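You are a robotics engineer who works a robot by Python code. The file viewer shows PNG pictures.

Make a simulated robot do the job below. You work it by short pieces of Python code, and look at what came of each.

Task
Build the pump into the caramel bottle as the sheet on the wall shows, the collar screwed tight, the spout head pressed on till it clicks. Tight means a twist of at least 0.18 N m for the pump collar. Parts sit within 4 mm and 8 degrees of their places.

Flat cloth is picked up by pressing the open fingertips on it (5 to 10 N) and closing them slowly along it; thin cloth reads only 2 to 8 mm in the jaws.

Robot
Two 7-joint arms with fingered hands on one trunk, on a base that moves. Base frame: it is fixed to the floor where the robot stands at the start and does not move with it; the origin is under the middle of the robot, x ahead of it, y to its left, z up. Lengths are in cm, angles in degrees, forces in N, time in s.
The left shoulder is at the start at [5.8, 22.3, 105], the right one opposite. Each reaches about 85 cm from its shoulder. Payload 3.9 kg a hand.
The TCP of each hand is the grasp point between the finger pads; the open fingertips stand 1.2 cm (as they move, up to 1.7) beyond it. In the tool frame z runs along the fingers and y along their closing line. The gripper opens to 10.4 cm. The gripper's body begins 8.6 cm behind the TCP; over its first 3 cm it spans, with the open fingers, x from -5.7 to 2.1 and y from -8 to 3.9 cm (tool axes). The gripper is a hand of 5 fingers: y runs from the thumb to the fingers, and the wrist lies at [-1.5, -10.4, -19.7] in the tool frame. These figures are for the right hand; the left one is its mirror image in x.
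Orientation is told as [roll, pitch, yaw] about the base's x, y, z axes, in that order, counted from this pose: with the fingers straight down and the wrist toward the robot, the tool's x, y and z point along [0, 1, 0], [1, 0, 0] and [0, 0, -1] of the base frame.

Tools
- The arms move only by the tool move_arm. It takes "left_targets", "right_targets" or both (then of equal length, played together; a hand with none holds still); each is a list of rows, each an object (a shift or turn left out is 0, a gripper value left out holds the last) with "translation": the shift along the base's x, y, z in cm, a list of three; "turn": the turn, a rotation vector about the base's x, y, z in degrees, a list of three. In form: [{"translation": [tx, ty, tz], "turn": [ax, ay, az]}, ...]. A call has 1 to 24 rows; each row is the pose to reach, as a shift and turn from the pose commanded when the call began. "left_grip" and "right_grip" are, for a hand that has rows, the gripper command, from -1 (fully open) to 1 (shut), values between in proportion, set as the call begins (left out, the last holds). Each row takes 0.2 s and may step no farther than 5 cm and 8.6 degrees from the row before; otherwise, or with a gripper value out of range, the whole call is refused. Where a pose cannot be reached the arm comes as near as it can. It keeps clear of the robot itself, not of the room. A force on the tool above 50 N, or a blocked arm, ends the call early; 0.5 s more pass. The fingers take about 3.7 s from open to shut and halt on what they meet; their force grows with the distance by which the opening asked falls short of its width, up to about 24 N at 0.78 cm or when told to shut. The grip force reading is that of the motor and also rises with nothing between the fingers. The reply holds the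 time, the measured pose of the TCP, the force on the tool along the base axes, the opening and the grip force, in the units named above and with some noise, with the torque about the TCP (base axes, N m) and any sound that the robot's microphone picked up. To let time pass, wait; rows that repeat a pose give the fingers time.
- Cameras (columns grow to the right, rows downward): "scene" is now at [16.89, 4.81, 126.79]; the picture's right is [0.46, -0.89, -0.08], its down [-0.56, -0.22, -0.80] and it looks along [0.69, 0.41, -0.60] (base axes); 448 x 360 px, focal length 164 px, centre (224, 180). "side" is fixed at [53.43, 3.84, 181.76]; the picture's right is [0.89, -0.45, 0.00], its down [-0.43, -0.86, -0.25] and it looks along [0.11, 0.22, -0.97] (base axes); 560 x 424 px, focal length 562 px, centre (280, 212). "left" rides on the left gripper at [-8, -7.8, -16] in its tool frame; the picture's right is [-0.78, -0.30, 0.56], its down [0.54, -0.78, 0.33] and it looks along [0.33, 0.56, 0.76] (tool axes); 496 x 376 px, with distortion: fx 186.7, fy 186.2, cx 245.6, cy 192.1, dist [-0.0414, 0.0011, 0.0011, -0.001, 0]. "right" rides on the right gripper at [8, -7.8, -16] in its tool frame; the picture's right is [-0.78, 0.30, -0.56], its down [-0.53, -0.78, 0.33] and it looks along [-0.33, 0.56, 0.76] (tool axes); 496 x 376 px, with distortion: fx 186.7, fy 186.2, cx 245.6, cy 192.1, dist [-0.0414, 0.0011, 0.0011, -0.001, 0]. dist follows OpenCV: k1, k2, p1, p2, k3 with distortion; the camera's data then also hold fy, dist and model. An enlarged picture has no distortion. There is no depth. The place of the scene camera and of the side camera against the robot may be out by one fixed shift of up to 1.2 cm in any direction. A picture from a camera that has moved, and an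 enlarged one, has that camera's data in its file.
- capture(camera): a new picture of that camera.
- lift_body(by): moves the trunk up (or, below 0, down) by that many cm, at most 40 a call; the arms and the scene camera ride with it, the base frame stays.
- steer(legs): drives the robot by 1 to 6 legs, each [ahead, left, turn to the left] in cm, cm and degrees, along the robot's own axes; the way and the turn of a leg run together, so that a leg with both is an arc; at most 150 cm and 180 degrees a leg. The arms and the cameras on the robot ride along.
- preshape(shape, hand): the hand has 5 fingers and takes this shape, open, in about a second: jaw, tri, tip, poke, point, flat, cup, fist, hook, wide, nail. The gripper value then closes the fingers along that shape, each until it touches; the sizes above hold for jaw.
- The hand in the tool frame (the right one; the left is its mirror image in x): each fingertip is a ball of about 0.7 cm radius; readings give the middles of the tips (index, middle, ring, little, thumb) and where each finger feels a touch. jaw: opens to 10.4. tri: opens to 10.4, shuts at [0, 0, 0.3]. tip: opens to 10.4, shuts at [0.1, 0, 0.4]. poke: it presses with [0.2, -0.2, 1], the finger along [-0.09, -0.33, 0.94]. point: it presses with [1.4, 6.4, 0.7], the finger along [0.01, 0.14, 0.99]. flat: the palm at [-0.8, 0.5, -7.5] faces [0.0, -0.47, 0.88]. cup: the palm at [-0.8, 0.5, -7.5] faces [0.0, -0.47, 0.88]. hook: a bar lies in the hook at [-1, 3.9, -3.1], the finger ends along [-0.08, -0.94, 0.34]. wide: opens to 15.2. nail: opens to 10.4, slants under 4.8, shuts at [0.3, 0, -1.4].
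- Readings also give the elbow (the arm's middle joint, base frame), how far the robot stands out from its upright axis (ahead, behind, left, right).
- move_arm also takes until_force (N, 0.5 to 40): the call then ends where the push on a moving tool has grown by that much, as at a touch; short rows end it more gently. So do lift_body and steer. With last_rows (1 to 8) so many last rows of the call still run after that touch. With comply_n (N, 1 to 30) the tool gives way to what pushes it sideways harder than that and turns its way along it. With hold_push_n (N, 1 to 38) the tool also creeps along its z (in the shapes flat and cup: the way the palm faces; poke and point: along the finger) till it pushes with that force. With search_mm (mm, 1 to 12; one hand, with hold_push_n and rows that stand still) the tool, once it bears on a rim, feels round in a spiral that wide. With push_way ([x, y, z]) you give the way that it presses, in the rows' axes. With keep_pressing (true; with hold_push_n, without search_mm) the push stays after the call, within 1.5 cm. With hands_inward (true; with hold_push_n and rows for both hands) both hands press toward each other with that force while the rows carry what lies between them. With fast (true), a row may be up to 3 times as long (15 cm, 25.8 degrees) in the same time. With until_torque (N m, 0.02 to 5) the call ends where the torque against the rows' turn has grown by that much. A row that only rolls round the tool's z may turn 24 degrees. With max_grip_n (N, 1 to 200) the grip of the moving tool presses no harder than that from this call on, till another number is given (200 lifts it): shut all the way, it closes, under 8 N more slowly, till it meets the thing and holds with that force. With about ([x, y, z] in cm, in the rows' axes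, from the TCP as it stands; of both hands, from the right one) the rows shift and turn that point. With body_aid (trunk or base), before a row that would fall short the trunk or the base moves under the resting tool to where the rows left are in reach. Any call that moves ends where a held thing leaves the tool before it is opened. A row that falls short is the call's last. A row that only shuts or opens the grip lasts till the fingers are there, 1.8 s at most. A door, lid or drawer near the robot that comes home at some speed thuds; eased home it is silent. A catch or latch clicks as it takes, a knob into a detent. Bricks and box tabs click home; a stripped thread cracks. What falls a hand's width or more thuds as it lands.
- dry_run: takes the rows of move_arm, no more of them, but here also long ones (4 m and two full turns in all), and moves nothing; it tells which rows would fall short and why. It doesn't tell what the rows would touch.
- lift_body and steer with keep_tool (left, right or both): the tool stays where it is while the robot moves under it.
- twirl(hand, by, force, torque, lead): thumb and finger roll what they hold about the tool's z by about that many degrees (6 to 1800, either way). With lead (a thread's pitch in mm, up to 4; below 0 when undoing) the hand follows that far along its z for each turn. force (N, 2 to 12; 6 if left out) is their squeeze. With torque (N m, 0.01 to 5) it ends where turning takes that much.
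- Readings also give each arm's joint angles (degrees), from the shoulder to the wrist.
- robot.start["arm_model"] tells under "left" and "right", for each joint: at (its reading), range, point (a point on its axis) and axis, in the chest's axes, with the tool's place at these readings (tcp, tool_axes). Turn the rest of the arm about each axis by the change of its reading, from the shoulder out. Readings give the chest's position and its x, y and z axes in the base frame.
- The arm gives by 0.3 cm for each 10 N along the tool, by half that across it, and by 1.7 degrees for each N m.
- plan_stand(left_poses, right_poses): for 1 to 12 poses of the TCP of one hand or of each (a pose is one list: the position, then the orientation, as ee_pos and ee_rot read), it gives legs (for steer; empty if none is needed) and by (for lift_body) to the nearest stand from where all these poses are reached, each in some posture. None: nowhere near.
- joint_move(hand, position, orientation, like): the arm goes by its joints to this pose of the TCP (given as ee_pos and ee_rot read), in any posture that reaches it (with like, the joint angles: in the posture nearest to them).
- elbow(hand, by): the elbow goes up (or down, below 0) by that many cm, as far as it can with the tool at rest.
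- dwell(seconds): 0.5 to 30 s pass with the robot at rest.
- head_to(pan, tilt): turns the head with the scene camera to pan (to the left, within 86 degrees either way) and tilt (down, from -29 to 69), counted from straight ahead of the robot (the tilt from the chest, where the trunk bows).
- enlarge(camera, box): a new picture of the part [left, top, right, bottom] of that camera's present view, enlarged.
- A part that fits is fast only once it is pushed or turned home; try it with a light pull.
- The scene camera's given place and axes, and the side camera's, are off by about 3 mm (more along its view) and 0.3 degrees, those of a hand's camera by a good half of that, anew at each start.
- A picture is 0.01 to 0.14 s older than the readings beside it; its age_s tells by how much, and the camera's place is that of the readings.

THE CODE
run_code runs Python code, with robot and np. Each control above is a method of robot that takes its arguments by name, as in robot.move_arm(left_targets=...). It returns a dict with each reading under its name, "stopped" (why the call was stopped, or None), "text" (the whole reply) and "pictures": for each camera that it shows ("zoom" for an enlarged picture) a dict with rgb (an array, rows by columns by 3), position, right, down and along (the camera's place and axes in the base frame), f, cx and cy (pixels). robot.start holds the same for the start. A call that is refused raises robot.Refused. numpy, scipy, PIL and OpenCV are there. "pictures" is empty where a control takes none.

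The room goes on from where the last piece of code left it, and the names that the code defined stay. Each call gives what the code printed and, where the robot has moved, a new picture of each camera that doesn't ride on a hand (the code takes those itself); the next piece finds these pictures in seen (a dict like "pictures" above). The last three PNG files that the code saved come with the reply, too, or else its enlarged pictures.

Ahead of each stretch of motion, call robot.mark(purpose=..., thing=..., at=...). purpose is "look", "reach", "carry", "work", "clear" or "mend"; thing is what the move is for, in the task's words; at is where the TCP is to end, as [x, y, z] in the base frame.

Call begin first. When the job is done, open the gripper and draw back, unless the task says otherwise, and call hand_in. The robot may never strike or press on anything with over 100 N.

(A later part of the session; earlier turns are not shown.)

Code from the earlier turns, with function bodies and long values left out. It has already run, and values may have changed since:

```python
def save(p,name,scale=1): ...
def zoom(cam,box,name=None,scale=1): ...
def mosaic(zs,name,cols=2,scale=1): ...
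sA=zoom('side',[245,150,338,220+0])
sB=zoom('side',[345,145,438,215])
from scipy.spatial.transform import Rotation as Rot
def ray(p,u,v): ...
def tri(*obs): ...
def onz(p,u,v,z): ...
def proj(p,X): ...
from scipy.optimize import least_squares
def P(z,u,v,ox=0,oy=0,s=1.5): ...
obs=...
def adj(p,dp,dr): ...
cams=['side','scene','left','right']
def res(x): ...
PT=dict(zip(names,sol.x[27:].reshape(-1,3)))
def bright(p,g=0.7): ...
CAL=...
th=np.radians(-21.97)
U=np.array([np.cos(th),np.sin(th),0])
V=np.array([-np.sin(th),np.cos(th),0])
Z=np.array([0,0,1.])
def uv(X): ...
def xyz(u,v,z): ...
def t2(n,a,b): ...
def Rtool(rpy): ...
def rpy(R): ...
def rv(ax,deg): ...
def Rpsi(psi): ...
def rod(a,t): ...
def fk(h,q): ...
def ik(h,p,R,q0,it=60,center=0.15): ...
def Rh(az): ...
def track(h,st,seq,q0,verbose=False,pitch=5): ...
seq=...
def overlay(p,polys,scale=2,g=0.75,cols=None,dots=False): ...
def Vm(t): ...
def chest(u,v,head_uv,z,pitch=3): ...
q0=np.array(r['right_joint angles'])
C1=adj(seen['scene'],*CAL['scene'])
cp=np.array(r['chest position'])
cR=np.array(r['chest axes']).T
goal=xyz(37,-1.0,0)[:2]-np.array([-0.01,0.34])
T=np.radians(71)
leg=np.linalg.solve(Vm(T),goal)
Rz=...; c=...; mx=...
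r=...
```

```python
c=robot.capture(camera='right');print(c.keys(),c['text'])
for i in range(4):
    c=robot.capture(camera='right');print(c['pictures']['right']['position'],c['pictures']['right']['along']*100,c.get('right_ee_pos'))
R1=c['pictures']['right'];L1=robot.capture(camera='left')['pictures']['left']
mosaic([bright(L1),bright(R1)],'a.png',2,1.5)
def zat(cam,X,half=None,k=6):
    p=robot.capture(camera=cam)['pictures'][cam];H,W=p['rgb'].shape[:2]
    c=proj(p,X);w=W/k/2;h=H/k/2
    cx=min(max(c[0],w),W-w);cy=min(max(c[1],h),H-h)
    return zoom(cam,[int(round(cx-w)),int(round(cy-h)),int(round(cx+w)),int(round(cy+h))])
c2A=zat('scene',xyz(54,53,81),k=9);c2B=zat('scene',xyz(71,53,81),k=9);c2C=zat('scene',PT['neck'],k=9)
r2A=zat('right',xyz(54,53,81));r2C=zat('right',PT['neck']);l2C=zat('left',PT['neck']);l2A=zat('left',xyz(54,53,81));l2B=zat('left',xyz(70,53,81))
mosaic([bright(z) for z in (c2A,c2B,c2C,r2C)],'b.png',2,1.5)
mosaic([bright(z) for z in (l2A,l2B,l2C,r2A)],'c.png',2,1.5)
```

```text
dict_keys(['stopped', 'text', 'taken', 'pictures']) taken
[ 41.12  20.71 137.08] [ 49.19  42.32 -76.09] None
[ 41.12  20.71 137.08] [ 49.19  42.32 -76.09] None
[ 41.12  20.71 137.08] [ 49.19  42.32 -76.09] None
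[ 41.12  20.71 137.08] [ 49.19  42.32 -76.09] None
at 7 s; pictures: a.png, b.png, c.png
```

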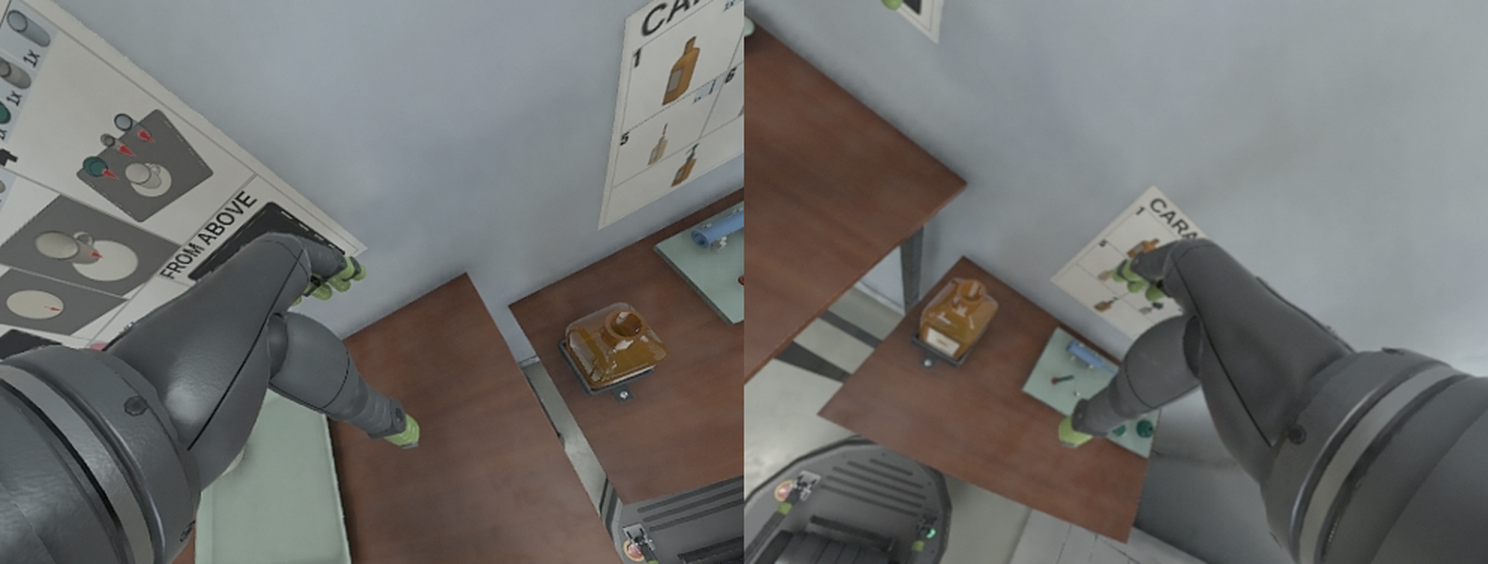

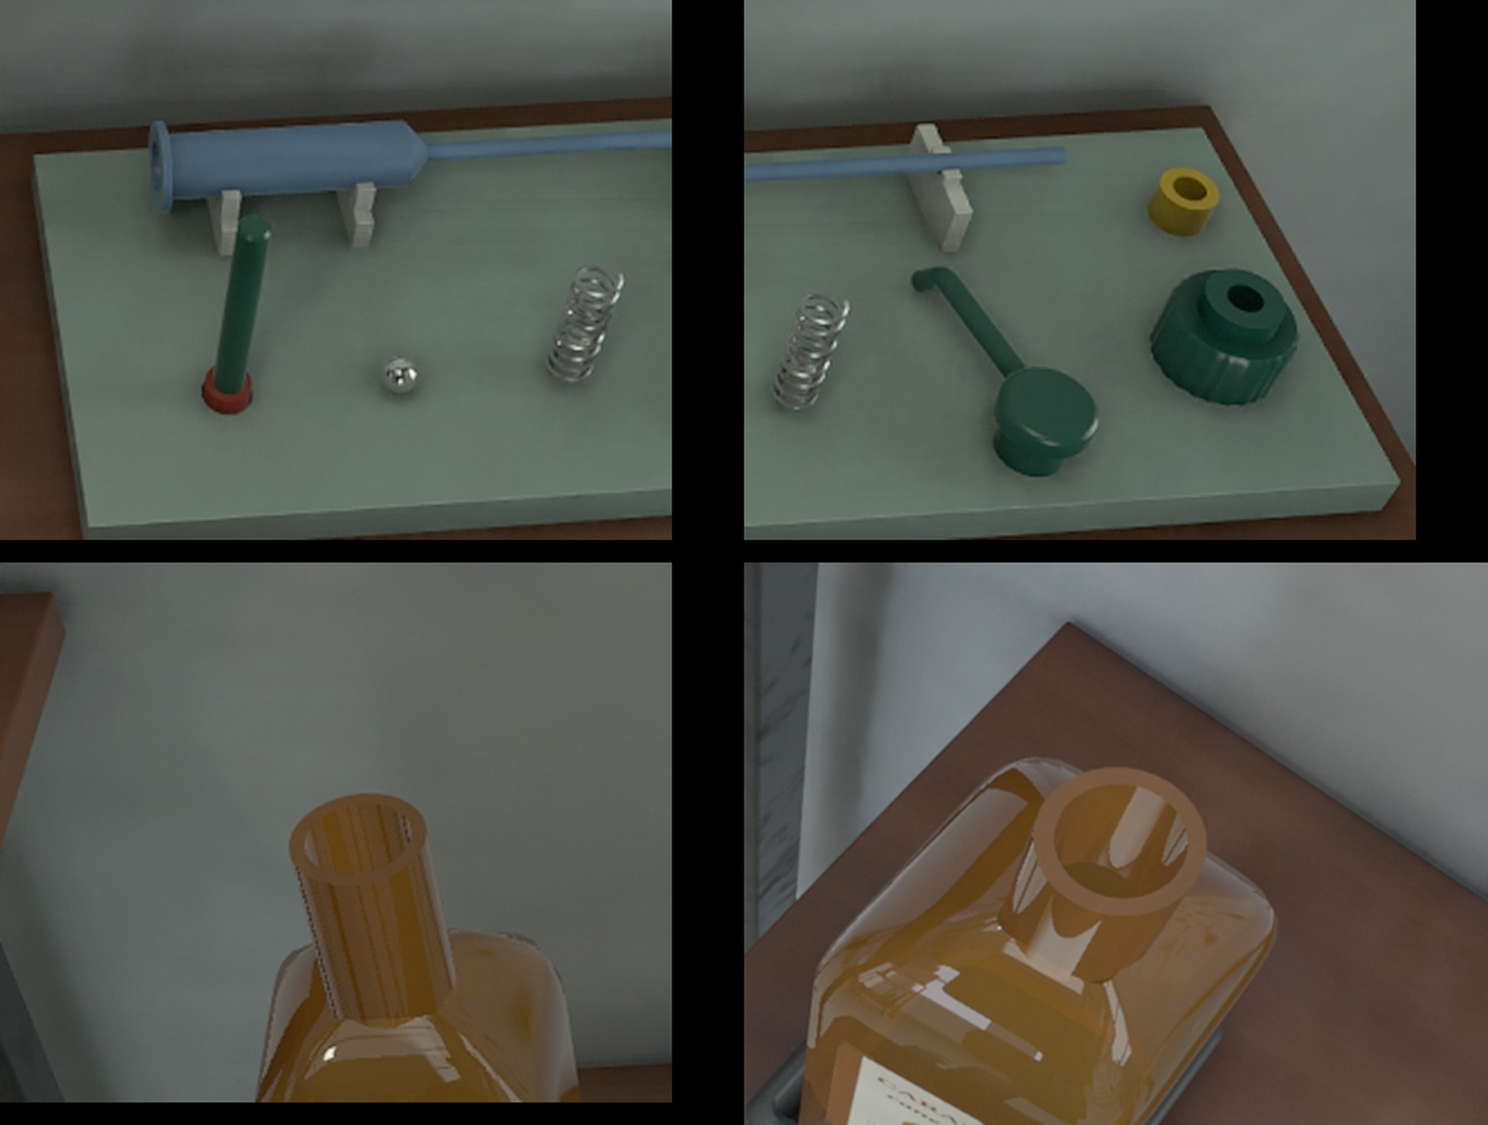

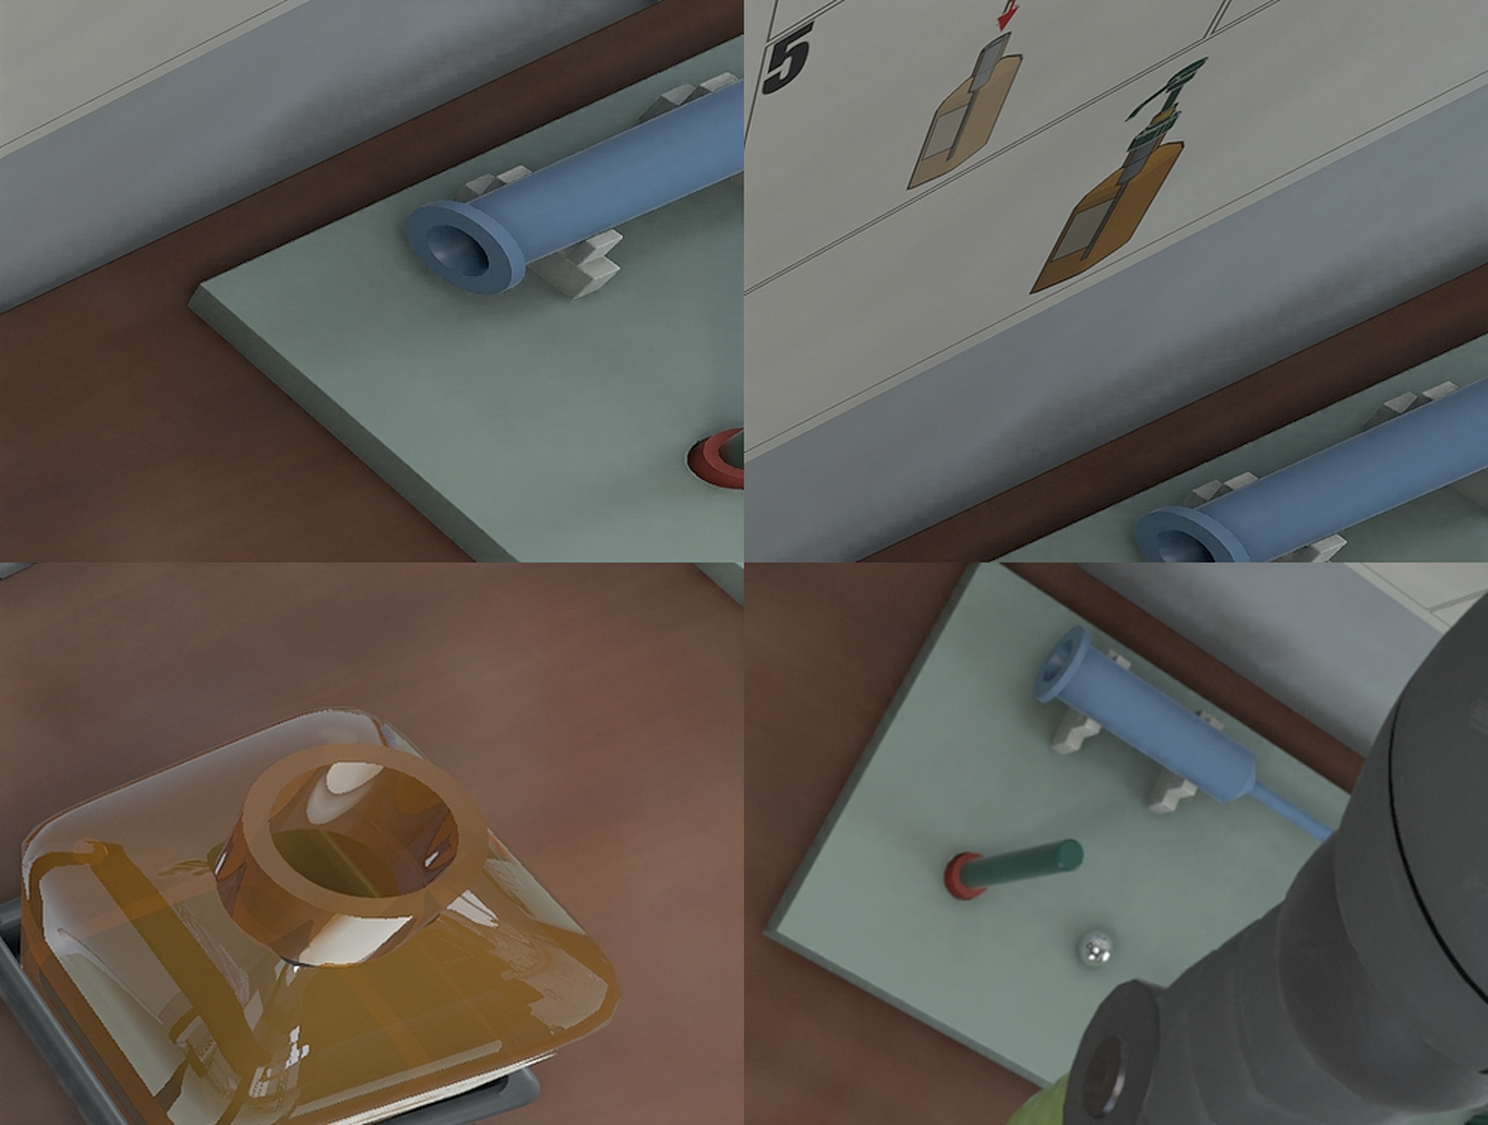

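```python
OB=[]  # (point, cam, view, z,u,v,sigma)
for n in obs:
    for k,z,u,v in obs[n]: OB.append((n,k,0,z,u,v,2 if n.startswith('spr') else 0.8))
def add(view,cam,z,pts,ox=0,oy=0,s=1.5,sig=0.8):
    for n,(u,v) in pts.items(): OB.append((n,cam,view,z,(u-ox)/s,(v-oy)/s,2 if n.startswith('spr') else sig))
add(1,'scene',c2A,{'BL':(34,155),'FL':(88,528),'ball':(400.5,374),'piston':(254,231),'flange':(157,166),'sprT':(599,284),'sprB':(571,364)})
add(1,'scene',c2B,{'BR':(1202,127),'FR':(1398,481),'ring':(1190,188),'collar':(1245,298),'head':(1047.5,406),'tube':(1064,155)},744)
add(1,'scene',c2C,{'neck':(358,838.5)},0,562.5)
add(1,'right',r2C,{'neck':(1120.5,840.5)},744,562.5)
add(1,'left',l2C,{'neck':(365.5,829.5)},0,562.5)
add(1,'left',l2A,{'BL':(200,283),'flange':(458,251)})
add(1,'right',r2A,{'FL':(768,931),'ball':(1096,950),'piston':(1070,854),'flange':(1059,662)},744,562.5)
def adjc(p,m,w=np.zeros(6),sh=0):
    M=np.array([p['right'],p['down'],p['along']]).T
    return adj(p,M@m[:3]+w[:3]+sh,M@m[3:]+w[3:])
PRI=[] # (point, axis vector, value, sigma)
def bundle(show=True):
    global PT,MNT,VW,SH
    names=sorted({o[0] for o in OB});views=sorted({(o[1],o[2]) for o in OB})
    X0=np.array([PT[n] if n in PT else tri(*[o[3:6] for o in OB if o[0]==n])[0] for n in names]);nv=len(views)
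    groups={}
    for o in OB: groups.setdefault((o[1],o[2],id(o[3])),[]).append(o)
    def un(x): return x[:3],x[3:27].reshape(4,6),x[27:27+6*nv].reshape(-1,6),x[27+6*nv:].reshape(-1,3)
    def res(x):
        sh,c,w,X=un(x);r=[sh/0.6,(c/np.array([1,1,.55,.55])[:,None]/np.array([.2,.2,.35,.2,.2,.2])).ravel()]
        for (k,vw),wi in zip(views,w):
            r.append(wi/(np.array([.5,.5,.1,.1,.1,.1]) if k=='scene' and vw>0 else np.array([.06,.06,.06,.1,.1,.1])))
        for (k,vw,_),g in groups.items():
            i=cams.index(k);q=adjc(g[0][3],c[i],w[views.index((k,vw))],sh if i<2 else 0)
            r.append(((np.atleast_2d(proj(q,X[[names.index(o[0]) for o in g]]))-[o[4:6] for o in g])/np.array([o[6] for o in g])[:,None]).ravel())
        r.append([(X[names.index(n)]@a-val)/sg for n,a,val,sg in PRI])
        r.append([(X[names.index(n)][2]-X[names.index('FL')][2])/0.03 for n in('FR','BL','BR')])
        return np.concatenate(r)
    so=least_squares(res,np.r_[np.zeros(27+6*nv),X0.ravel()],method='lm')
    SH,c,w,X=un(so.x);MNT=dict(zip(cams,c));VW=dict(zip(views,w));PT=dict(zip(names,X))
    sd=np.sqrt(np.diag(np.linalg.inv(so.jac.T@so.jac)))[27+6*nv:].reshape(-1,3)
    print('cost',so.cost,len(so.fun)-len(so.x),'shift',SH)
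    if show:
        for k in MNT:print(k,MNT[k])
        for k in VW:print(k,VW[k])
        for n,s_ in zip(names,sd):print(n,uv(PT[n]),s_)
bundle()
def cal(z,cam,view=None): return adjc(z,MNT[cam],VW.get((cam,view),np.zeros(6)),SH if cam in('side','scene') else 0)
def width(z,X,px): return px*((np.array(X)-z['position'])@z['along'])/z['f']
print('dia ball',width(sA,PT['ball'],57/1.5),'stem',width(sA,PT['piston'],51/1.5),'red',width(sA,PT['ball'],73/1.5),'body',width(sA,PT['flange'],102/1.5),'flange',width(sA,PT['flange'],144/1.5),'tube',width(sB,PT['tube'],27/1.5))
print('ring',width(sB,PT['ring'],89/1.5),width(sB,PT['ring'],52/1.5),'collar',width(sB,PT['collar'],190/1.5),width(sB,PT['collar'],116/1.5),width(sB,PT['collar'],53/1.5),'head',width(sB,PT['head'],144/1.5))
a=cal(sA,'side',0);b=cal(c2A,'scene',1)
for n,p1,p2 in [('post1 L',(310,249),(222,203)),('post1 R',(339,247),(240,202)),('post2 L',(525,232),(356,195)),('post2 R',(553,230),(375,194)),('step1L',(312,292),(221,235))]:
    X,e=tri(P(a,*p1),P(b,*p2));print(n,uv(X),e)
for n,p in [('flange under',(226,188)),('body end',(614,159)),('cone end',(645,157))]:print(n,uv(onz(*P(a,*p),PT['flange'][2])))
b=cal(c2C,'scene',1);print([uv(onz(*P(b,u,v,0,562.5),PT['neck'][2])) for u,v in[(290,845),(304,844),(412,833),(426,832)]])
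```

```text
cost 48.246741328298654 117 shift [-0.24 -0.51  0.94]
side [ 0.03  0.04 -0.06 -0.01  0.   -0.03]
scene [ 0.   -0.04 -0.31 -0.17 -0.17  0.12]
left [ 0.07  0.07  0.21 -0.04  0.05  0.08]
right [ 0.07 -0.04 -0.13  0.02 -0.02 -0.01]
('left', 0) [ 0.   -0.02 -0.03 -0.01  0.02 -0.04]
('left', 1) [-0.03 -0.   -0.   -0.04  0.03 -0.01]
('right', 0) [-0.01  0.03  0.05  0.12 -0.02  0.02]
('right', 1) [ 0.04  0.01 -0.02 -0.05 -0.1   0.  ]
('scene', 0) [-0.   -0.   -0.01  0.06  0.03  0.01]
('scene', 1) [ 0.05  0.06  0.05 -0.05  0.01  0.  ]
('side', 0) [ 0.   -0.01  0.   -0.   -0.    0.01]
BL [45.03 60.11 79.51] [0.18 0.15 0.3 ]
BR [79.   60.13 79.5 ] [0.34 0.13 0.31]
FL [44.99 45.09 79.51] [0.15 0.1  0.3 ]
FLb [45.02 45.14 77.93] [0.15 0.1  0.32]
FR [78.98 45.18 79.51] [0.31 0.11 0.3 ]
ball [55.54 49.62 80.  ] [0.2 0.1 0.3]
bolt [27.96 41.56 78.67] [0.09 0.1  0.32]
collar [75.16 50.27 82.59] [0.29 0.11 0.29]
flange [48.71 57.11 82.01] [0.19 0.13 0.29]
head [67.9  47.28 81.79] [0.25 0.1  0.29]
labBR [30.42 43.4  84.95] [0.1  0.1  0.28]
labTR [30.47 43.47 93.85] [0.09 0.1  0.23]
neck [ 27.94  47.24 103.43] [0.09 0.1  0.19]
piston [50.02 49.65 87.73] [0.17 0.1  0.25]
ring [76.39 56.18 80.99] [0.32 0.12 0.3 ]
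sprB [61.16 49.72 79.61] [0.31 0.15 0.4 ]
sprT [61.08 49.64 84.17] [0.3  0.14 0.36]
tube [72.03 57.1  82.01] [0.3  0.12 0.3 ]
dia ball 1.1805929763664786 stem 0.9801455584864645 red 1.5119874960482969 body 2.1085045009743357 flange 2.9767122366696506 tube 0.5606597325086841
ring 1.8629437077373232 1.0884614921611324 collar 3.8626532690201736 2.358251469507053 1.077476964516154 head 2.9241831016136706
post1 L [50.7  55.79 81.54] [0.02 0.02]
post1 R [51.31 55.78 81.54] [0.02 0.02]
post2 L [55.22 55.79 81.54] [0.02 0.02]
post2 R [55.82 55.76 81.58] [0.04 0.04]
step1L [50.67 55.13 80.66] [0. 0.]
flange under [49.03 57.12 82.01]
body end [57.17 57.1  82.01]
cone end [57.82 57.09 82.01]
[array([ 26.43,  47.14, 103.43]), array([ 26.75,  47.15, 103.43]), array([ 29.16,  47.34, 103.43]), array([ 29.48,  47.35, 103.43])]
at 7 s; pictures: none, as the robot has not moved
```

```python
from scipy.interpolate import PchipInterpolator
ST={'r':r}
def upd(r): ST['r']=r;return r
def pose(h,r=None):
    r=r or ST['r'];return np.array(r[h+'_ee_pos'],float),Rtool(r[h+'_ee_rot'])
def gv(w): return float(np.clip(1-2*w/10.4,-1,1))
def path(h,wps,n=None,step=4.0,ang=7.0,ease=True):
    p0,Rs=pose(h)
    K=np.array([np.zeros(6)]+[np.r_[np.array(p)-p0,np.degrees(Rot.from_matrix(R@Rs.T).as_rotvec())] for p,R in wps])
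    def dist(A):
        Rr_=Rot.from_rotvec(np.radians(A[:,3:]));a=np.degrees((Rr_[1:]*Rr_[:-1].inv()).magnitude())
        return np.maximum(np.linalg.norm(np.diff(A[:,:3],axis=0),axis=1)/step,a/ang)+1e-9
    t=np.r_[0,np.cumsum(dist(K))];f=PchipInterpolator(t,K);tt=np.linspace(0,t[-1],400);sa=np.r_[0,np.cumsum(dist(f(tt)))]
    n=n or max(2,int(np.ceil(sa[-1]+(2 if ease else 0))))
    w=np.ones(n)
    if ease and n>=5: w[[0,1,-2,-1]]=[.35,.75,.65,.25]
    s_=np.cumsum(w)/w.sum()*sa[-1];A=f(np.interp(s_,sa,tt))
    return [{'translation':[float(x) for x in a[:3]],'turn':[float(x) for x in a[3:]]} for a in A]
def lin(d,n,turn=(0,0,0)):
    return [{'translation':[float(x)*k/n for x in d],'turn':[float(x)*k/n for x in turn]} for k in range(1,n+1)]
def still(n=1): return [{'translation':[0,0,0]} for _ in range(n)]
def brief(r,h='right'):
    upd(r);p,R=pose(h)
    print('t',r['time_s'],'stop',r['stopped'],'| uv',uv(p),'rot',r[h+'_ee_rot'],'F',uv(r[h+'_contact_force']),'M',r[h+'_moment'],'gap',r[h+'_finger_gap'],'grip',r[h+'_grip_force'])
    print('  tips',r[h+'_fingertips'],'q',r[h+'_joint angles'],'elbow',uv(r[h+'_elbow']),'chest z',r['chest position'][2])
    known=('time_s','left_','right_ee','right_contact_force:','right_moment','right_finger_gap','right_grip_force','right_shape','right_fingertips','right_joint','right_elbow','trunk','robot x','stands','chest','head')
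    for l in r['text'].split('\n'):
        if not l.startswith(known):print('  >>',l)
    return r
RL=rv(Rpsi(15)[:,0],-18)@Rpsi(15)
camL=xyz(-2,41,119);pL=camL-RL@np.array([-8,-7.8,-16]);print('left TCP',uv(pL),uv(RL[:,2]))
print([uv(pL+RL@np.array(a)) for a in ([5.8,7.4,1],[0,-6.8,1],[1.5,-10.4,-19.7])])
def camat(h,p,R):
    sg=-1 if h=='left' else 1
    return {'position':p+R@np.array([8*sg,-7.8,-16]),'right':R@np.array([-.78,.3*sg,-.56*sg]),'down':R@np.array([-.535*sg,-.78,.33]),'along':R@np.array([-.33*sg,.56,.76]),'f':186.7,'cx':245.6,'cy':192.1}
print(proj(camat('left',pL,RL),[PT['neck'],PT['neck']+[0,0,13],PT['neck']+[0,0,24]]))
RG=rv(U,12)@Rpsi(90);print(uv(RG[:,2]))
pG=xyz(53.1,57.11,82.01)
rr=path('right',[(xyz(48,50,108),Rpsi(90)),(xyz(53.1,55.8,92),RG)],n=13);ll=path('left',[(pL,RL)],n=13)
print(robot.dry_run(right_targets=rr,left_targets=ll)['text'])
```

```text
left TCP [  7.87  51.93 106.19] [ 0.3   0.08 -0.95]
[array([ 13.47,  59.43, 107.53]), array([  1.92,  50.33, 103.14]), array([ -7.95,  49.24, 121.72])]
[[291.05 121.86]
 [241.91  45.7 ]
 [170.22 -65.4 ]]
[-0.    0.21 -0.98]
every row is in reach
left fingertips at the last pose, as now bent (base frame): [[32.2, 43.9, 107.9], [32.6, 45.6, 107.8], [32.7, 47.3, 108.2], [32.0, 48.8, 109.9], [21.2, 45.8, 104.3]]
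right fingertips at the last pose, as now bent (base frame): [[71.8, 37.4, 93.0], [73.4, 36.9, 92.9], [75.0, 36.2, 93.3], [76.2, 35.1, 95.1], [68.1, 26.6, 90.6]]
at 7 s; pictures: scene, side
```

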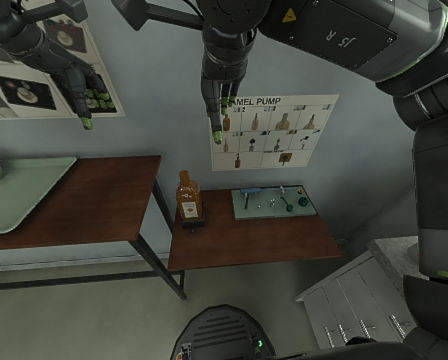

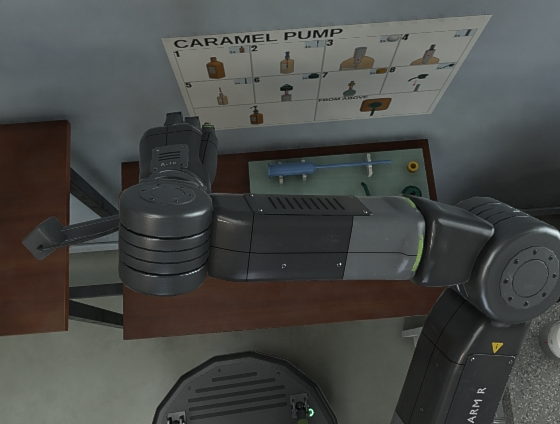

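```python
camL=xyz(-2,38.5,120);pL=camL-RL@np.array([-8,-7.8,-16])
robot.mark(purpose='reach',thing='pump housing',at=list(pG))
upd(robot.preshape(shape='tri',hand='right'))
rr=path('right',[(xyz(48,49,108),Rpsi(90)),(xyz(53.2,54.3,91.5),RG)],n=14);ll=path('left',[(pL,RL)],n=14)
r=brief(robot.move_arm(right_targets=rr,left_targets=ll,right_grip=gv(3.6)))
print(uv(r['left_ee_pos']),uv(r['left_elbow']),r['left_contact_force'])
R1=robot.capture(camera='right')['pictures']['right'];L1=robot.capture(camera='left')['pictures']['left']
p,R=pose('right')
l3=zat('left',p+[0,0,2],k=5);c3=zat('scene',p+[0,0,0],k=6)
mosaic([bright(L1),bright(R1),bright(l3),bright(c3)],'a.png',2,1.6)
```

```text
t 12.2 stop None | uv [53.28 54.38 91.64] rot [0.0, -11.9, 68.3] F [ 0.26 -0.11  0.2 ] M [0.01, 0.02, 0.02] gap 3.58 grip 0.2
  tips [[0.85, 2.53, 0.36], [-0.8, 2.43, 0.42], [-2.49, -0.69, -5.41], [-3.63, -0.8, -6.23], [-0.01, -2.65, 0.39]] q [88.3, 50.8, -97.8, 113.9, -146.5, 66.9, -98.1] elbow [ 81.37  26.62 113.81] chest z 116.13
  >> left joints allow a turn about the tool's z of: [60.0, -240.0]
  >> right joints allow a turn about the tool's z of: [300.0, -50.0]
[  7.78  49.27 107.33] [-10.29  20.66 107.74] [0.6, 0.3, -0.3]
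at 12 s; pictures: scene, side, a.png
```

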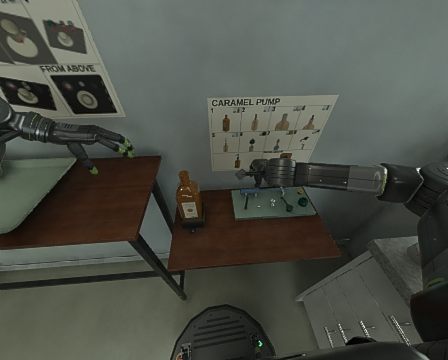

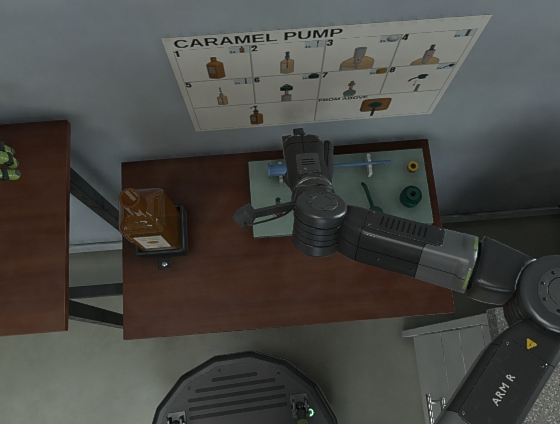

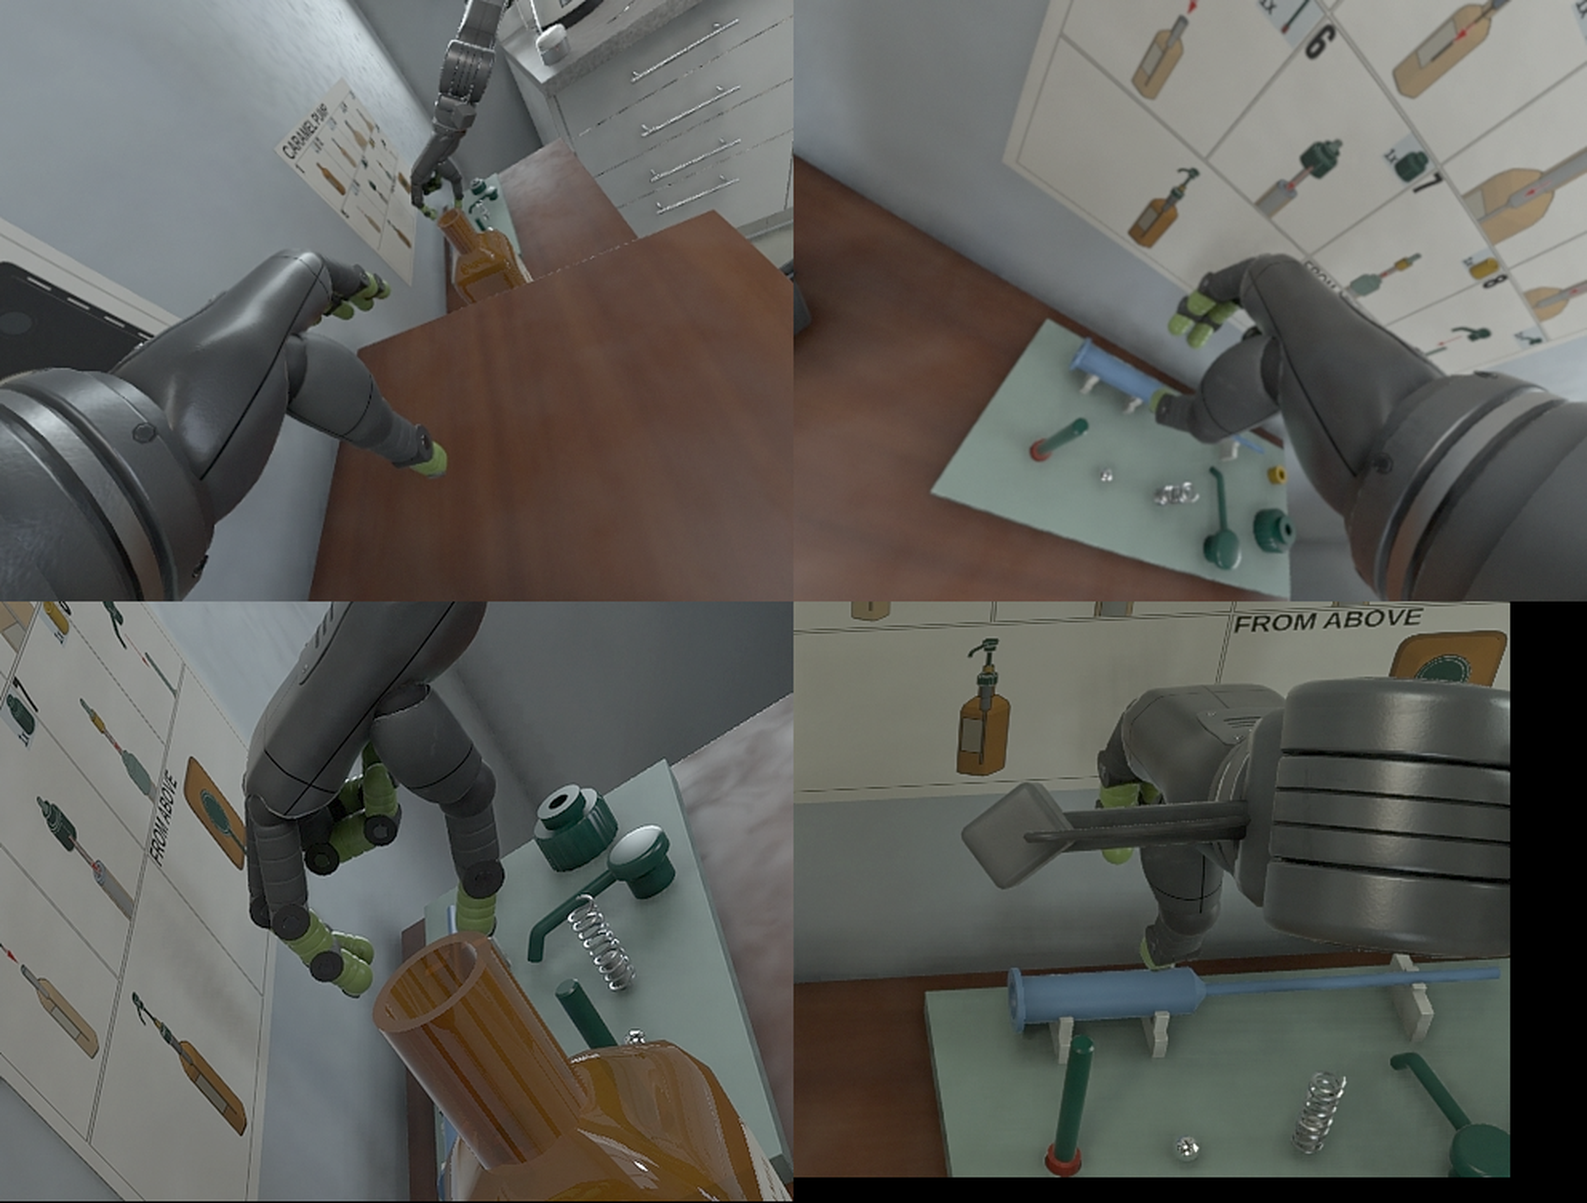

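```python
def onplane(z,u,v,p0,n):
    o,d=ray(z,u,v);return o+d*((p0-o)@n)/(d@n)
p,R=pose('right');q=cal(l3,'left')
for n,(u,v),x in [('mid PIP',(250,905),-0.8),('mid prox',(244,850),-0.8),('MCP',(246,775),0),('idx PIP',(271,922),1),('idx DIP',(310,968),1),('idx tip',(357,979),.85),('thumb IP',(503,880),0),('thumb MCP',(496,790),0),('thumb base',(470,730),0),('wrist',(480,650),0),('ringDIP',(322,876),-2.6),('thumb inner',(455,850),0)]:
    X=onplane(*P(q,u,v,0,601.6,1.6),p+R[:,0]*x,R[:,0]);print(n,R.T@(X-p),'at grasp',uv(X-p+pG))
r3A=zat('right',xyz(50,57,81),k=5);r3B=zat('right',xyz(52.5,49.6,82.5),k=5);r3C=zat('right',xyz(66,49,81),k=4);r3D=zat('right',xyz(75,53,81),k=5)
mosaic([bright(z) for z in (r3A,r3B,r3C,r3D)],'a.png',2,1.5)
```

```text
mid PIP [-0.8   5.74 -3.67] at grasp [53.88 61.98 86.79]
mid prox [-0.8   4.99 -5.97] at grasp [53.88 60.77 88.88]
MCP [-0.    3.49 -9.04] at grasp [53.09 58.66 91.58]
idx PIP [ 1.    4.78 -3.53] at grasp [52.08 61.05 86.45]
idx DIP [ 1.    4.11 -0.96] at grasp [52.08 60.93 83.8 ]
idx tip [0.85 2.55 0.38] at grasp [52.24 59.68 82.16]
thumb IP [ 0.   -4.14 -0.99] at grasp [53.12 52.85 82.13]
thumb MCP [ 0.   -4.95 -4.62] at grasp [53.13 51.32 85.51]
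thumb base [-0.   -4.74 -7.17] at grasp [53.13 50.99 88.05]
wrist [-0.   -5.9  -9.71] at grasp [53.14 49.33 90.29]
ringDIP [-2.6   2.92 -2.78] at grasp [55.69 59.4  85.33]
thumb inner [-0.   -2.8  -2.96] at grasp [53.12 53.76 84.32]
at 12 s; pictures: a.png
```

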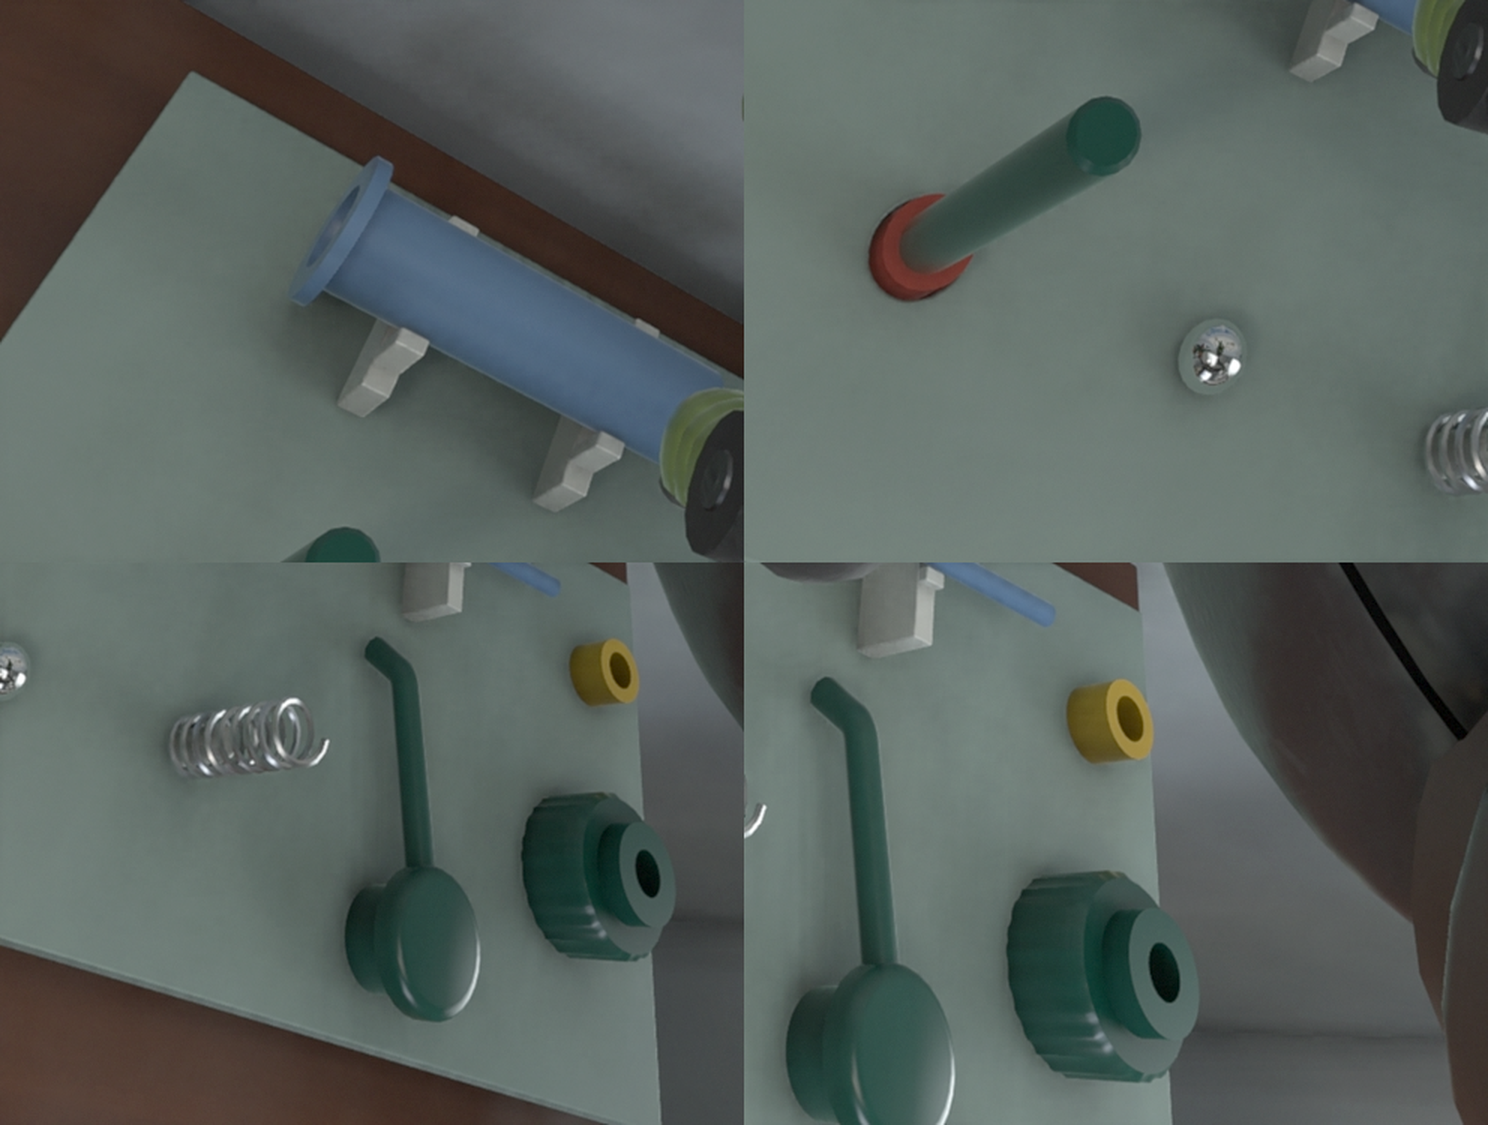

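```python
add(2,'right',r3A,{'BL':(192,71),'flange':(334,229)},sig=1.2)
add(2,'right',r3B,{'piston':(1108,133),'ball':(1212,356.5)},744,sig=1.2)
add(2,'right',r3C,{'head':(437,943.5)},0,562.5,sig=2)
add(2,'right',r3D,{'ring':(1130,719),'collar':(1164.5,972),'tube':(1050,616)},744,562.5)
add(2,'left',l3,{'neck':(434,983),'piston':(568,989),'collar':(559,800),'head':(636,845)},0,601.6,1.6,sig=1.0)
bundle()
```

```text
cost 54.736434062184074 141 shift [-0.18 -0.48  0.88]
side [ 0.06  0.03 -0.01 -0.05 -0.04 -0.01]
scene [-0.01 -0.04 -0.36 -0.17 -0.17  0.12]
left [ 0.09  0.03  0.23 -0.09  0.07  0.12]
right [ 0.07 -0.04 -0.1   0.02 -0.01 -0.  ]
('left', 0) [-0.   -0.03 -0.03 -0.03 -0.   -0.03]
('left', 1) [-0.04  0.01 -0.   -0.05  0.02 -0.04]
('left', 2) [ 0.   -0.02 -0.01  0.05  0.06  0.04]
('right', 0) [-0.01  0.04  0.05  0.13 -0.    0.03]
('right', 1) [ 0.04  0.   -0.03 -0.07 -0.06 -0.01]
('right', 2) [ 0.01  0.    0.    0.03 -0.05 -0.02]
('scene', 0) [-0.01 -0.   -0.01  0.05  0.01  0.  ]
('scene', 1) [ 0.04  0.08  0.04 -0.05  0.03  0.01]
('side', 0) [ 0.   -0.   -0.   -0.01  0.01  0.01]
BL [45.01 60.03 79.57] [0.09 0.09 0.15]
BR [78.91 60.03 79.57] [0.16 0.1  0.15]
FL [44.97 45.04 79.57] [0.08 0.07 0.15]
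FLb [45.   45.09 77.98] [0.08 0.08 0.16]
FR [78.89 45.12 79.57] [0.15 0.1  0.15]
ball [55.5  49.56 80.05] [0.1  0.08 0.15]
bolt [27.97 41.52 78.73] [0.07 0.08 0.18]
collar [75.08 50.2  82.64] [0.14 0.09 0.15]
flange [48.69 57.04 82.04] [0.09 0.08 0.15]
head [67.82 47.19 81.89] [0.12 0.09 0.15]
labBR [30.43 43.36 84.99] [0.07 0.08 0.16]
labTR [30.48 43.44 93.86] [0.06 0.07 0.13]
neck [ 27.95  47.23 103.41] [0.06 0.06 0.11]
piston [50.01 49.61 87.75] [0.09 0.07 0.13]
ring [76.3  56.09 81.05] [0.15 0.1  0.15]
sprB [61.11 49.65 79.67] [0.24 0.14 0.31]
sprT [61.04 49.58 84.22] [0.23 0.13 0.28]
tube [71.95 57.01 82.09] [0.14 0.09 0.15]
at 12 s; pictures: none, as the robot has not moved
```

```python
RG=rv(U,17)@Rpsi(90);pG=xyz(53.23,57.04,82.05)-RG[:,2]*0.25
robot.mark(purpose='reach',thing='pump housing',at=list(pG))
rr=path('right',[(pG-RG[:,2]*3.5,RG),(pG,RG)],n=10)
r=brief(robot.move_arm(right_targets=rr,until_force=4))
def views(X=None,k=4,name='a.png',which=('right','scene','left','side'),s=1.5):
    X=pose('right')[0] if X is None else X
    zs={c:zat(c,X,k={'right':k,'scene':9,'left':7,'side':6}[c]) for c in which}
    ims=[]
    for c in which:
        a=np.zeros((424,560,3),np.uint8);b=bright(zs[c])['rgb'];a[:b.shape[0],:b.shape[1]]=b;ims.append({'rgb':a})
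    mosaic(ims,name,2,s);return zs
zs=views(k=3,which=('right','scene'))
```

```text
t 16.7 stop None | uv [53.1  56.92 82.66] rot [0.0, -16.8, 67.8] F [-0.72 -0.08 -1.  ] M [-0.02, 0.01, 0.01] gap 3.58 grip 0.0
  tips [[0.85, 2.53, 0.36], [-0.8, 2.43, 0.42], [-2.49, -0.69, -5.41], [-3.63, -0.8, -6.23], [-0.01, -2.65, 0.39]] q [102.0, 35.9, -136.4, 104.3, -163.9, 53.4, -61.4] elbow [ 75.34  31.36 118.67] chest z 115.94
  >> right hand out of reach, approached as far as the arm can: row 10 (row 10: joint 5 at its end (1 is at the shoulder); short by 0.3 cm and 0.0 degrees)
  >> right joints allow a turn about the tool's z of: [310.0, 0.0]
at 17 s; pictures: scene, side, a.png
```

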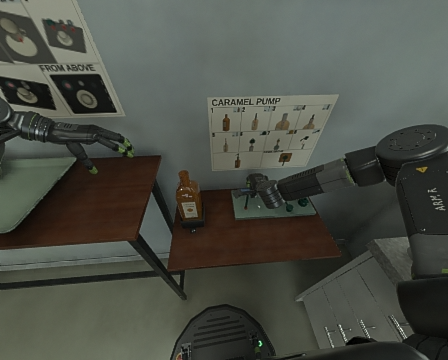

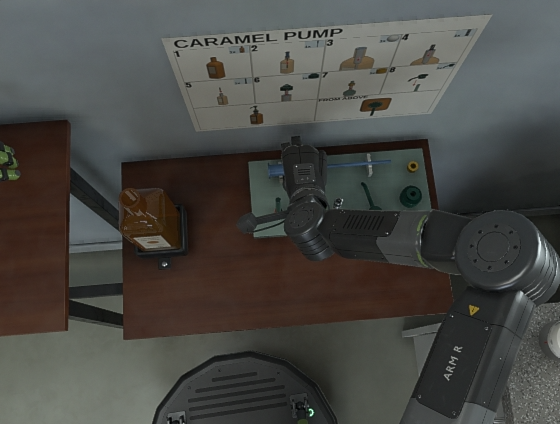

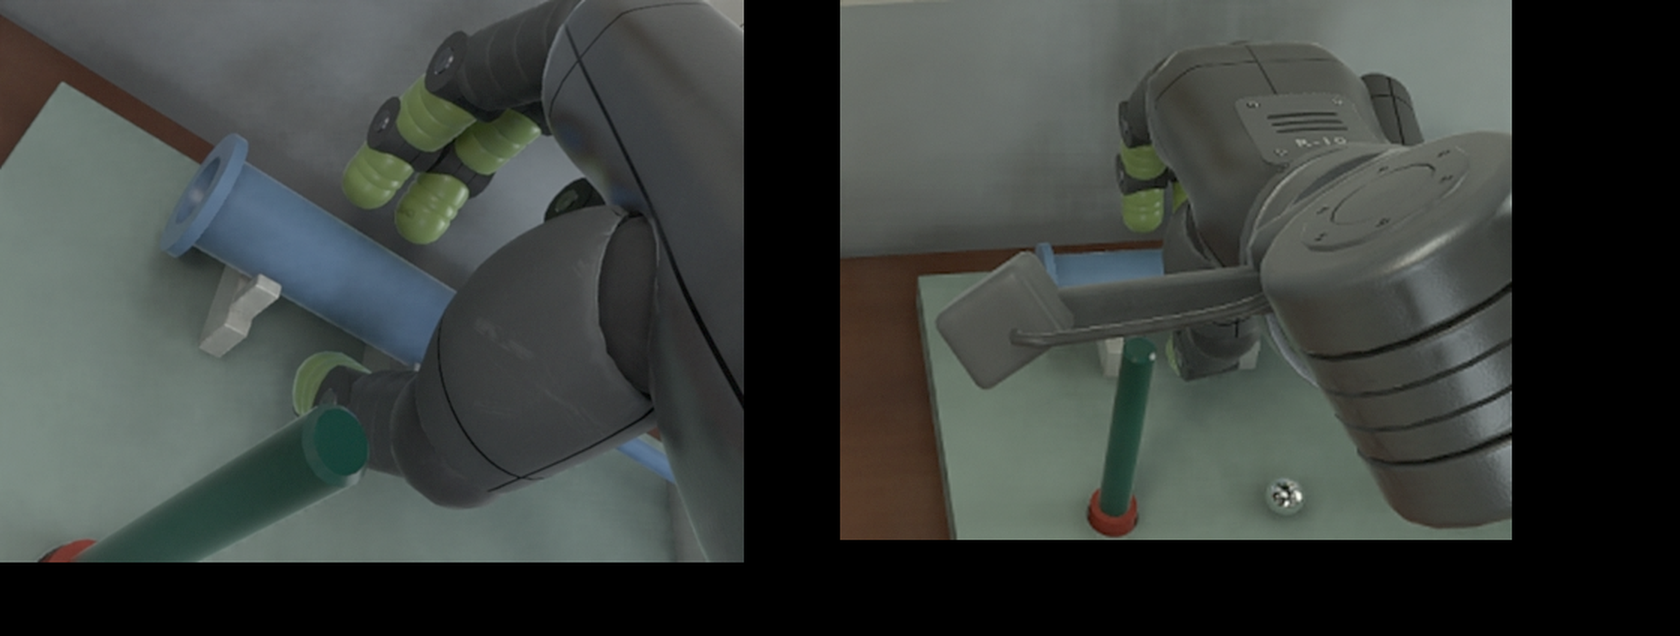

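```python
add(3,'right',zs['right'],{'BL':(63,82),'flange':(197,191.5),'piston':(341,442)},sig=1.2)
bundle(False);print(VW[('right',3)],uv(PT['flange']),uv(PT['ball']),uv(PT['neck']))
p,R=pose('right');print('housing in tool',R.T@(PT['flange']-p),R.T@(PT['tube']-p))
RG=rv(U,13.5)@Rpsi(90);pG=xyz(53.2,57.02,82.04)-RG[:,2]*0.2
print(uv(pG))
rr=path('right',[(pG,RG)],n=2);print(robot.dry_run(right_targets=rr)['text'])
def sim(rows,h='right'):
    r=ST['r'];cp=np.array(r['chest position']);cR=np.array(r['chest axes']).T;q=np.array(r[h+'_joint angles']);p0,Rs=pose(h)
    for a in rows:
        p=p0+a['translation'];R=Rot.from_rotvec(np.radians(a.get('turn',[0,0,0]))).as_matrix()@Rs
        q,err,mg,pts=ik(h,cR.T@(p-cp),cR.T@R,q,it=14);print(uv(p).round(1),q.round(0),round(err,1),round(mg),'elb',uv(cp+cR@pts[3]).round(0),'tip',uv(p-18.8*R[:,0]).round(1))
Rup=rv(U,8)@Rpsi(90)
wps=[(pG+[0,0,0]+xyz(0,-0.3,4),RG),(xyz(52,55,94),Rup),(xyz(42,50,114),rv(V,45)@Rpsi(90)),(xyz(31,47.5,124.5),rv(V,82)@Rpsi(90)),(xyz(28.15,47.23,124),Rh(180))]
rr2=path('right',wps);print(len(rr2));sim(rr2);print(robot.dry_run(right_targets=rr2)['text'])
```

```text
cost 57.206348153942415 147 shift [-0.21 -0.48  0.92]
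[-0.02 -0.04 -0.02  0.02 -0.   -0.02] [48.69 57.06 82.06] [55.49 49.58 80.08] [ 27.94  47.24 103.45]
housing in tool [ 4.42 -0.05  0.61] [-18.84   0.03   0.57]
[53.2  56.97 82.23]
every row is in reach
right fingertips at the last pose, as now bent (base frame): [[70.9, 35.5, 82.3], [72.6, 34.9, 82.3], [72.4, 30.1, 87.3], [73.3, 29.4, 88.0], [69.9, 30.6, 81.2]]
19
[53.1 56.8 84. ] [  91.   44. -116.  105. -160.   57.  -80.] 0.0 4 elb [ 79.  29. 114.] tip [71.9 56.8 84. ]
[53.2 56.6 86.9] [  91.   46. -109.  107. -152.   59.  -90.] 0.0 12 elb [ 80.  28. 114.] tip [72.  56.6 86.9]
[52.8 55.8 90.7] [  94.   47. -105.  109. -142.   63.  -97.] 0.0 22 elb [ 80.  28. 116.] tip [71.6 55.8 90.8]
[51.9 54.9 94.3] [  98.   47. -102.  110. -135.   67. -100.] 0.0 29 elb [ 80.  28. 117.] tip [70.7 54.9 94.3]
[50.8 54.2 98. ] [ 100.   48.  -99.  112. -129.   68. -101.] 0.0 32 elb [ 80.  28. 118.] tip [69.5 54.2 96.8]
[ 49.4  53.4 101.4] [ 102.   49.  -95.  112. -122.   67. -102.] 0.0 32 elb [ 81.  27. 119.] tip [67.9 53.5 98.2]
[ 48.   52.7 104.3] [ 103.   51.  -91.  113. -116.   65. -102.] 0.0 31 elb [ 82.  27. 120.] tip [66.  52.9 98.9]
[ 46.7  52.1 106.7] [ 103.   52.  -88.  112. -111.   63. -101.] 0.0 32 elb [ 82.  26. 120.] tip [64.  52.2 99.3]
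[ 45.4  51.4 109. ] [ 102.   53.  -84.  112. -107.   60. -100.] 0.0 32 elb [ 82.  26. 119.] tip [61.7 51.6 99.6]
[ 44.   50.8 111.2] [ 101.   53.  -81.  113. -104.   57.  -98.] 0.0 31 elb [ 83.  26. 119.] tip [ 59.1  50.9 100. ]
[ 42.4  50.2 113.4] [ 100.   53.  -79.  113. -102.   54.  -95.] 0.0 31 elb [ 83.  25. 119.] tip [ 56.1  50.2 100.5]
[ 40.7  49.5 115.8] [ 100.   53.  -76.  113. -101.   51.  -91.] 0.0 31 elb [ 82.  26. 119.] tip [ 52.8  49.5 101.4]
[ 38.8  49.  118.4] [  99.   52.  -74.  114. -102.   48.  -85.] 0.0 30 elb [ 82.  26. 119.] tip [ 49.1  48.9 102.7]
[ 36.8  48.5 120.9] [  98.   50.  -72.  114. -105.   44.  -78.] 0.0 30 elb [ 81.  27. 118.] tip [ 45.2  48.4 104.1]
[ 34.7  48.1 122.9] [  96.   48.  -70.  115. -111.   41.  -70.] 0.0 29 elb [ 80.  28. 118.] tip [ 41.1  48.1 105.2]
[ 32.6  47.8 124.2] [  93.   45.  -68.  116. -120.   38.  -60.] 0.0 28 elb [ 79.  29. 116.] tip [ 36.8  47.8 105.9]
[ 30.4  47.4 124.5] [  86.   41.  -63.  117. -132.   38.  -50.] 0.0 27 elb [ 77.  30. 113.] tip [ 32.4  47.4 105.8]
[ 28.8  47.3 124.2] [  78.   36.  -57.  118. -139.   40.  -48.] 0.0 25 elb [ 75.  31. 110.] tip [ 29.3  47.3 105.4]
[ 28.1  47.2 124. ] [  73.   32.  -52.  118. -141.   42.  -51.] 0.0 23 elb [ 73.  31. 107.] tip [ 28.2  47.2 105.2]
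every row is in reach
right fingertips at the last pose, as now bent (base frame): [[44.5, 35.7, 124.8], [44.5, 35.7, 123.0], [48.8, 30.5, 121.4], [49.4, 30.1, 120.3], [42.7, 30.9, 123.9]]
at 17 s; pictures: scene, side
```

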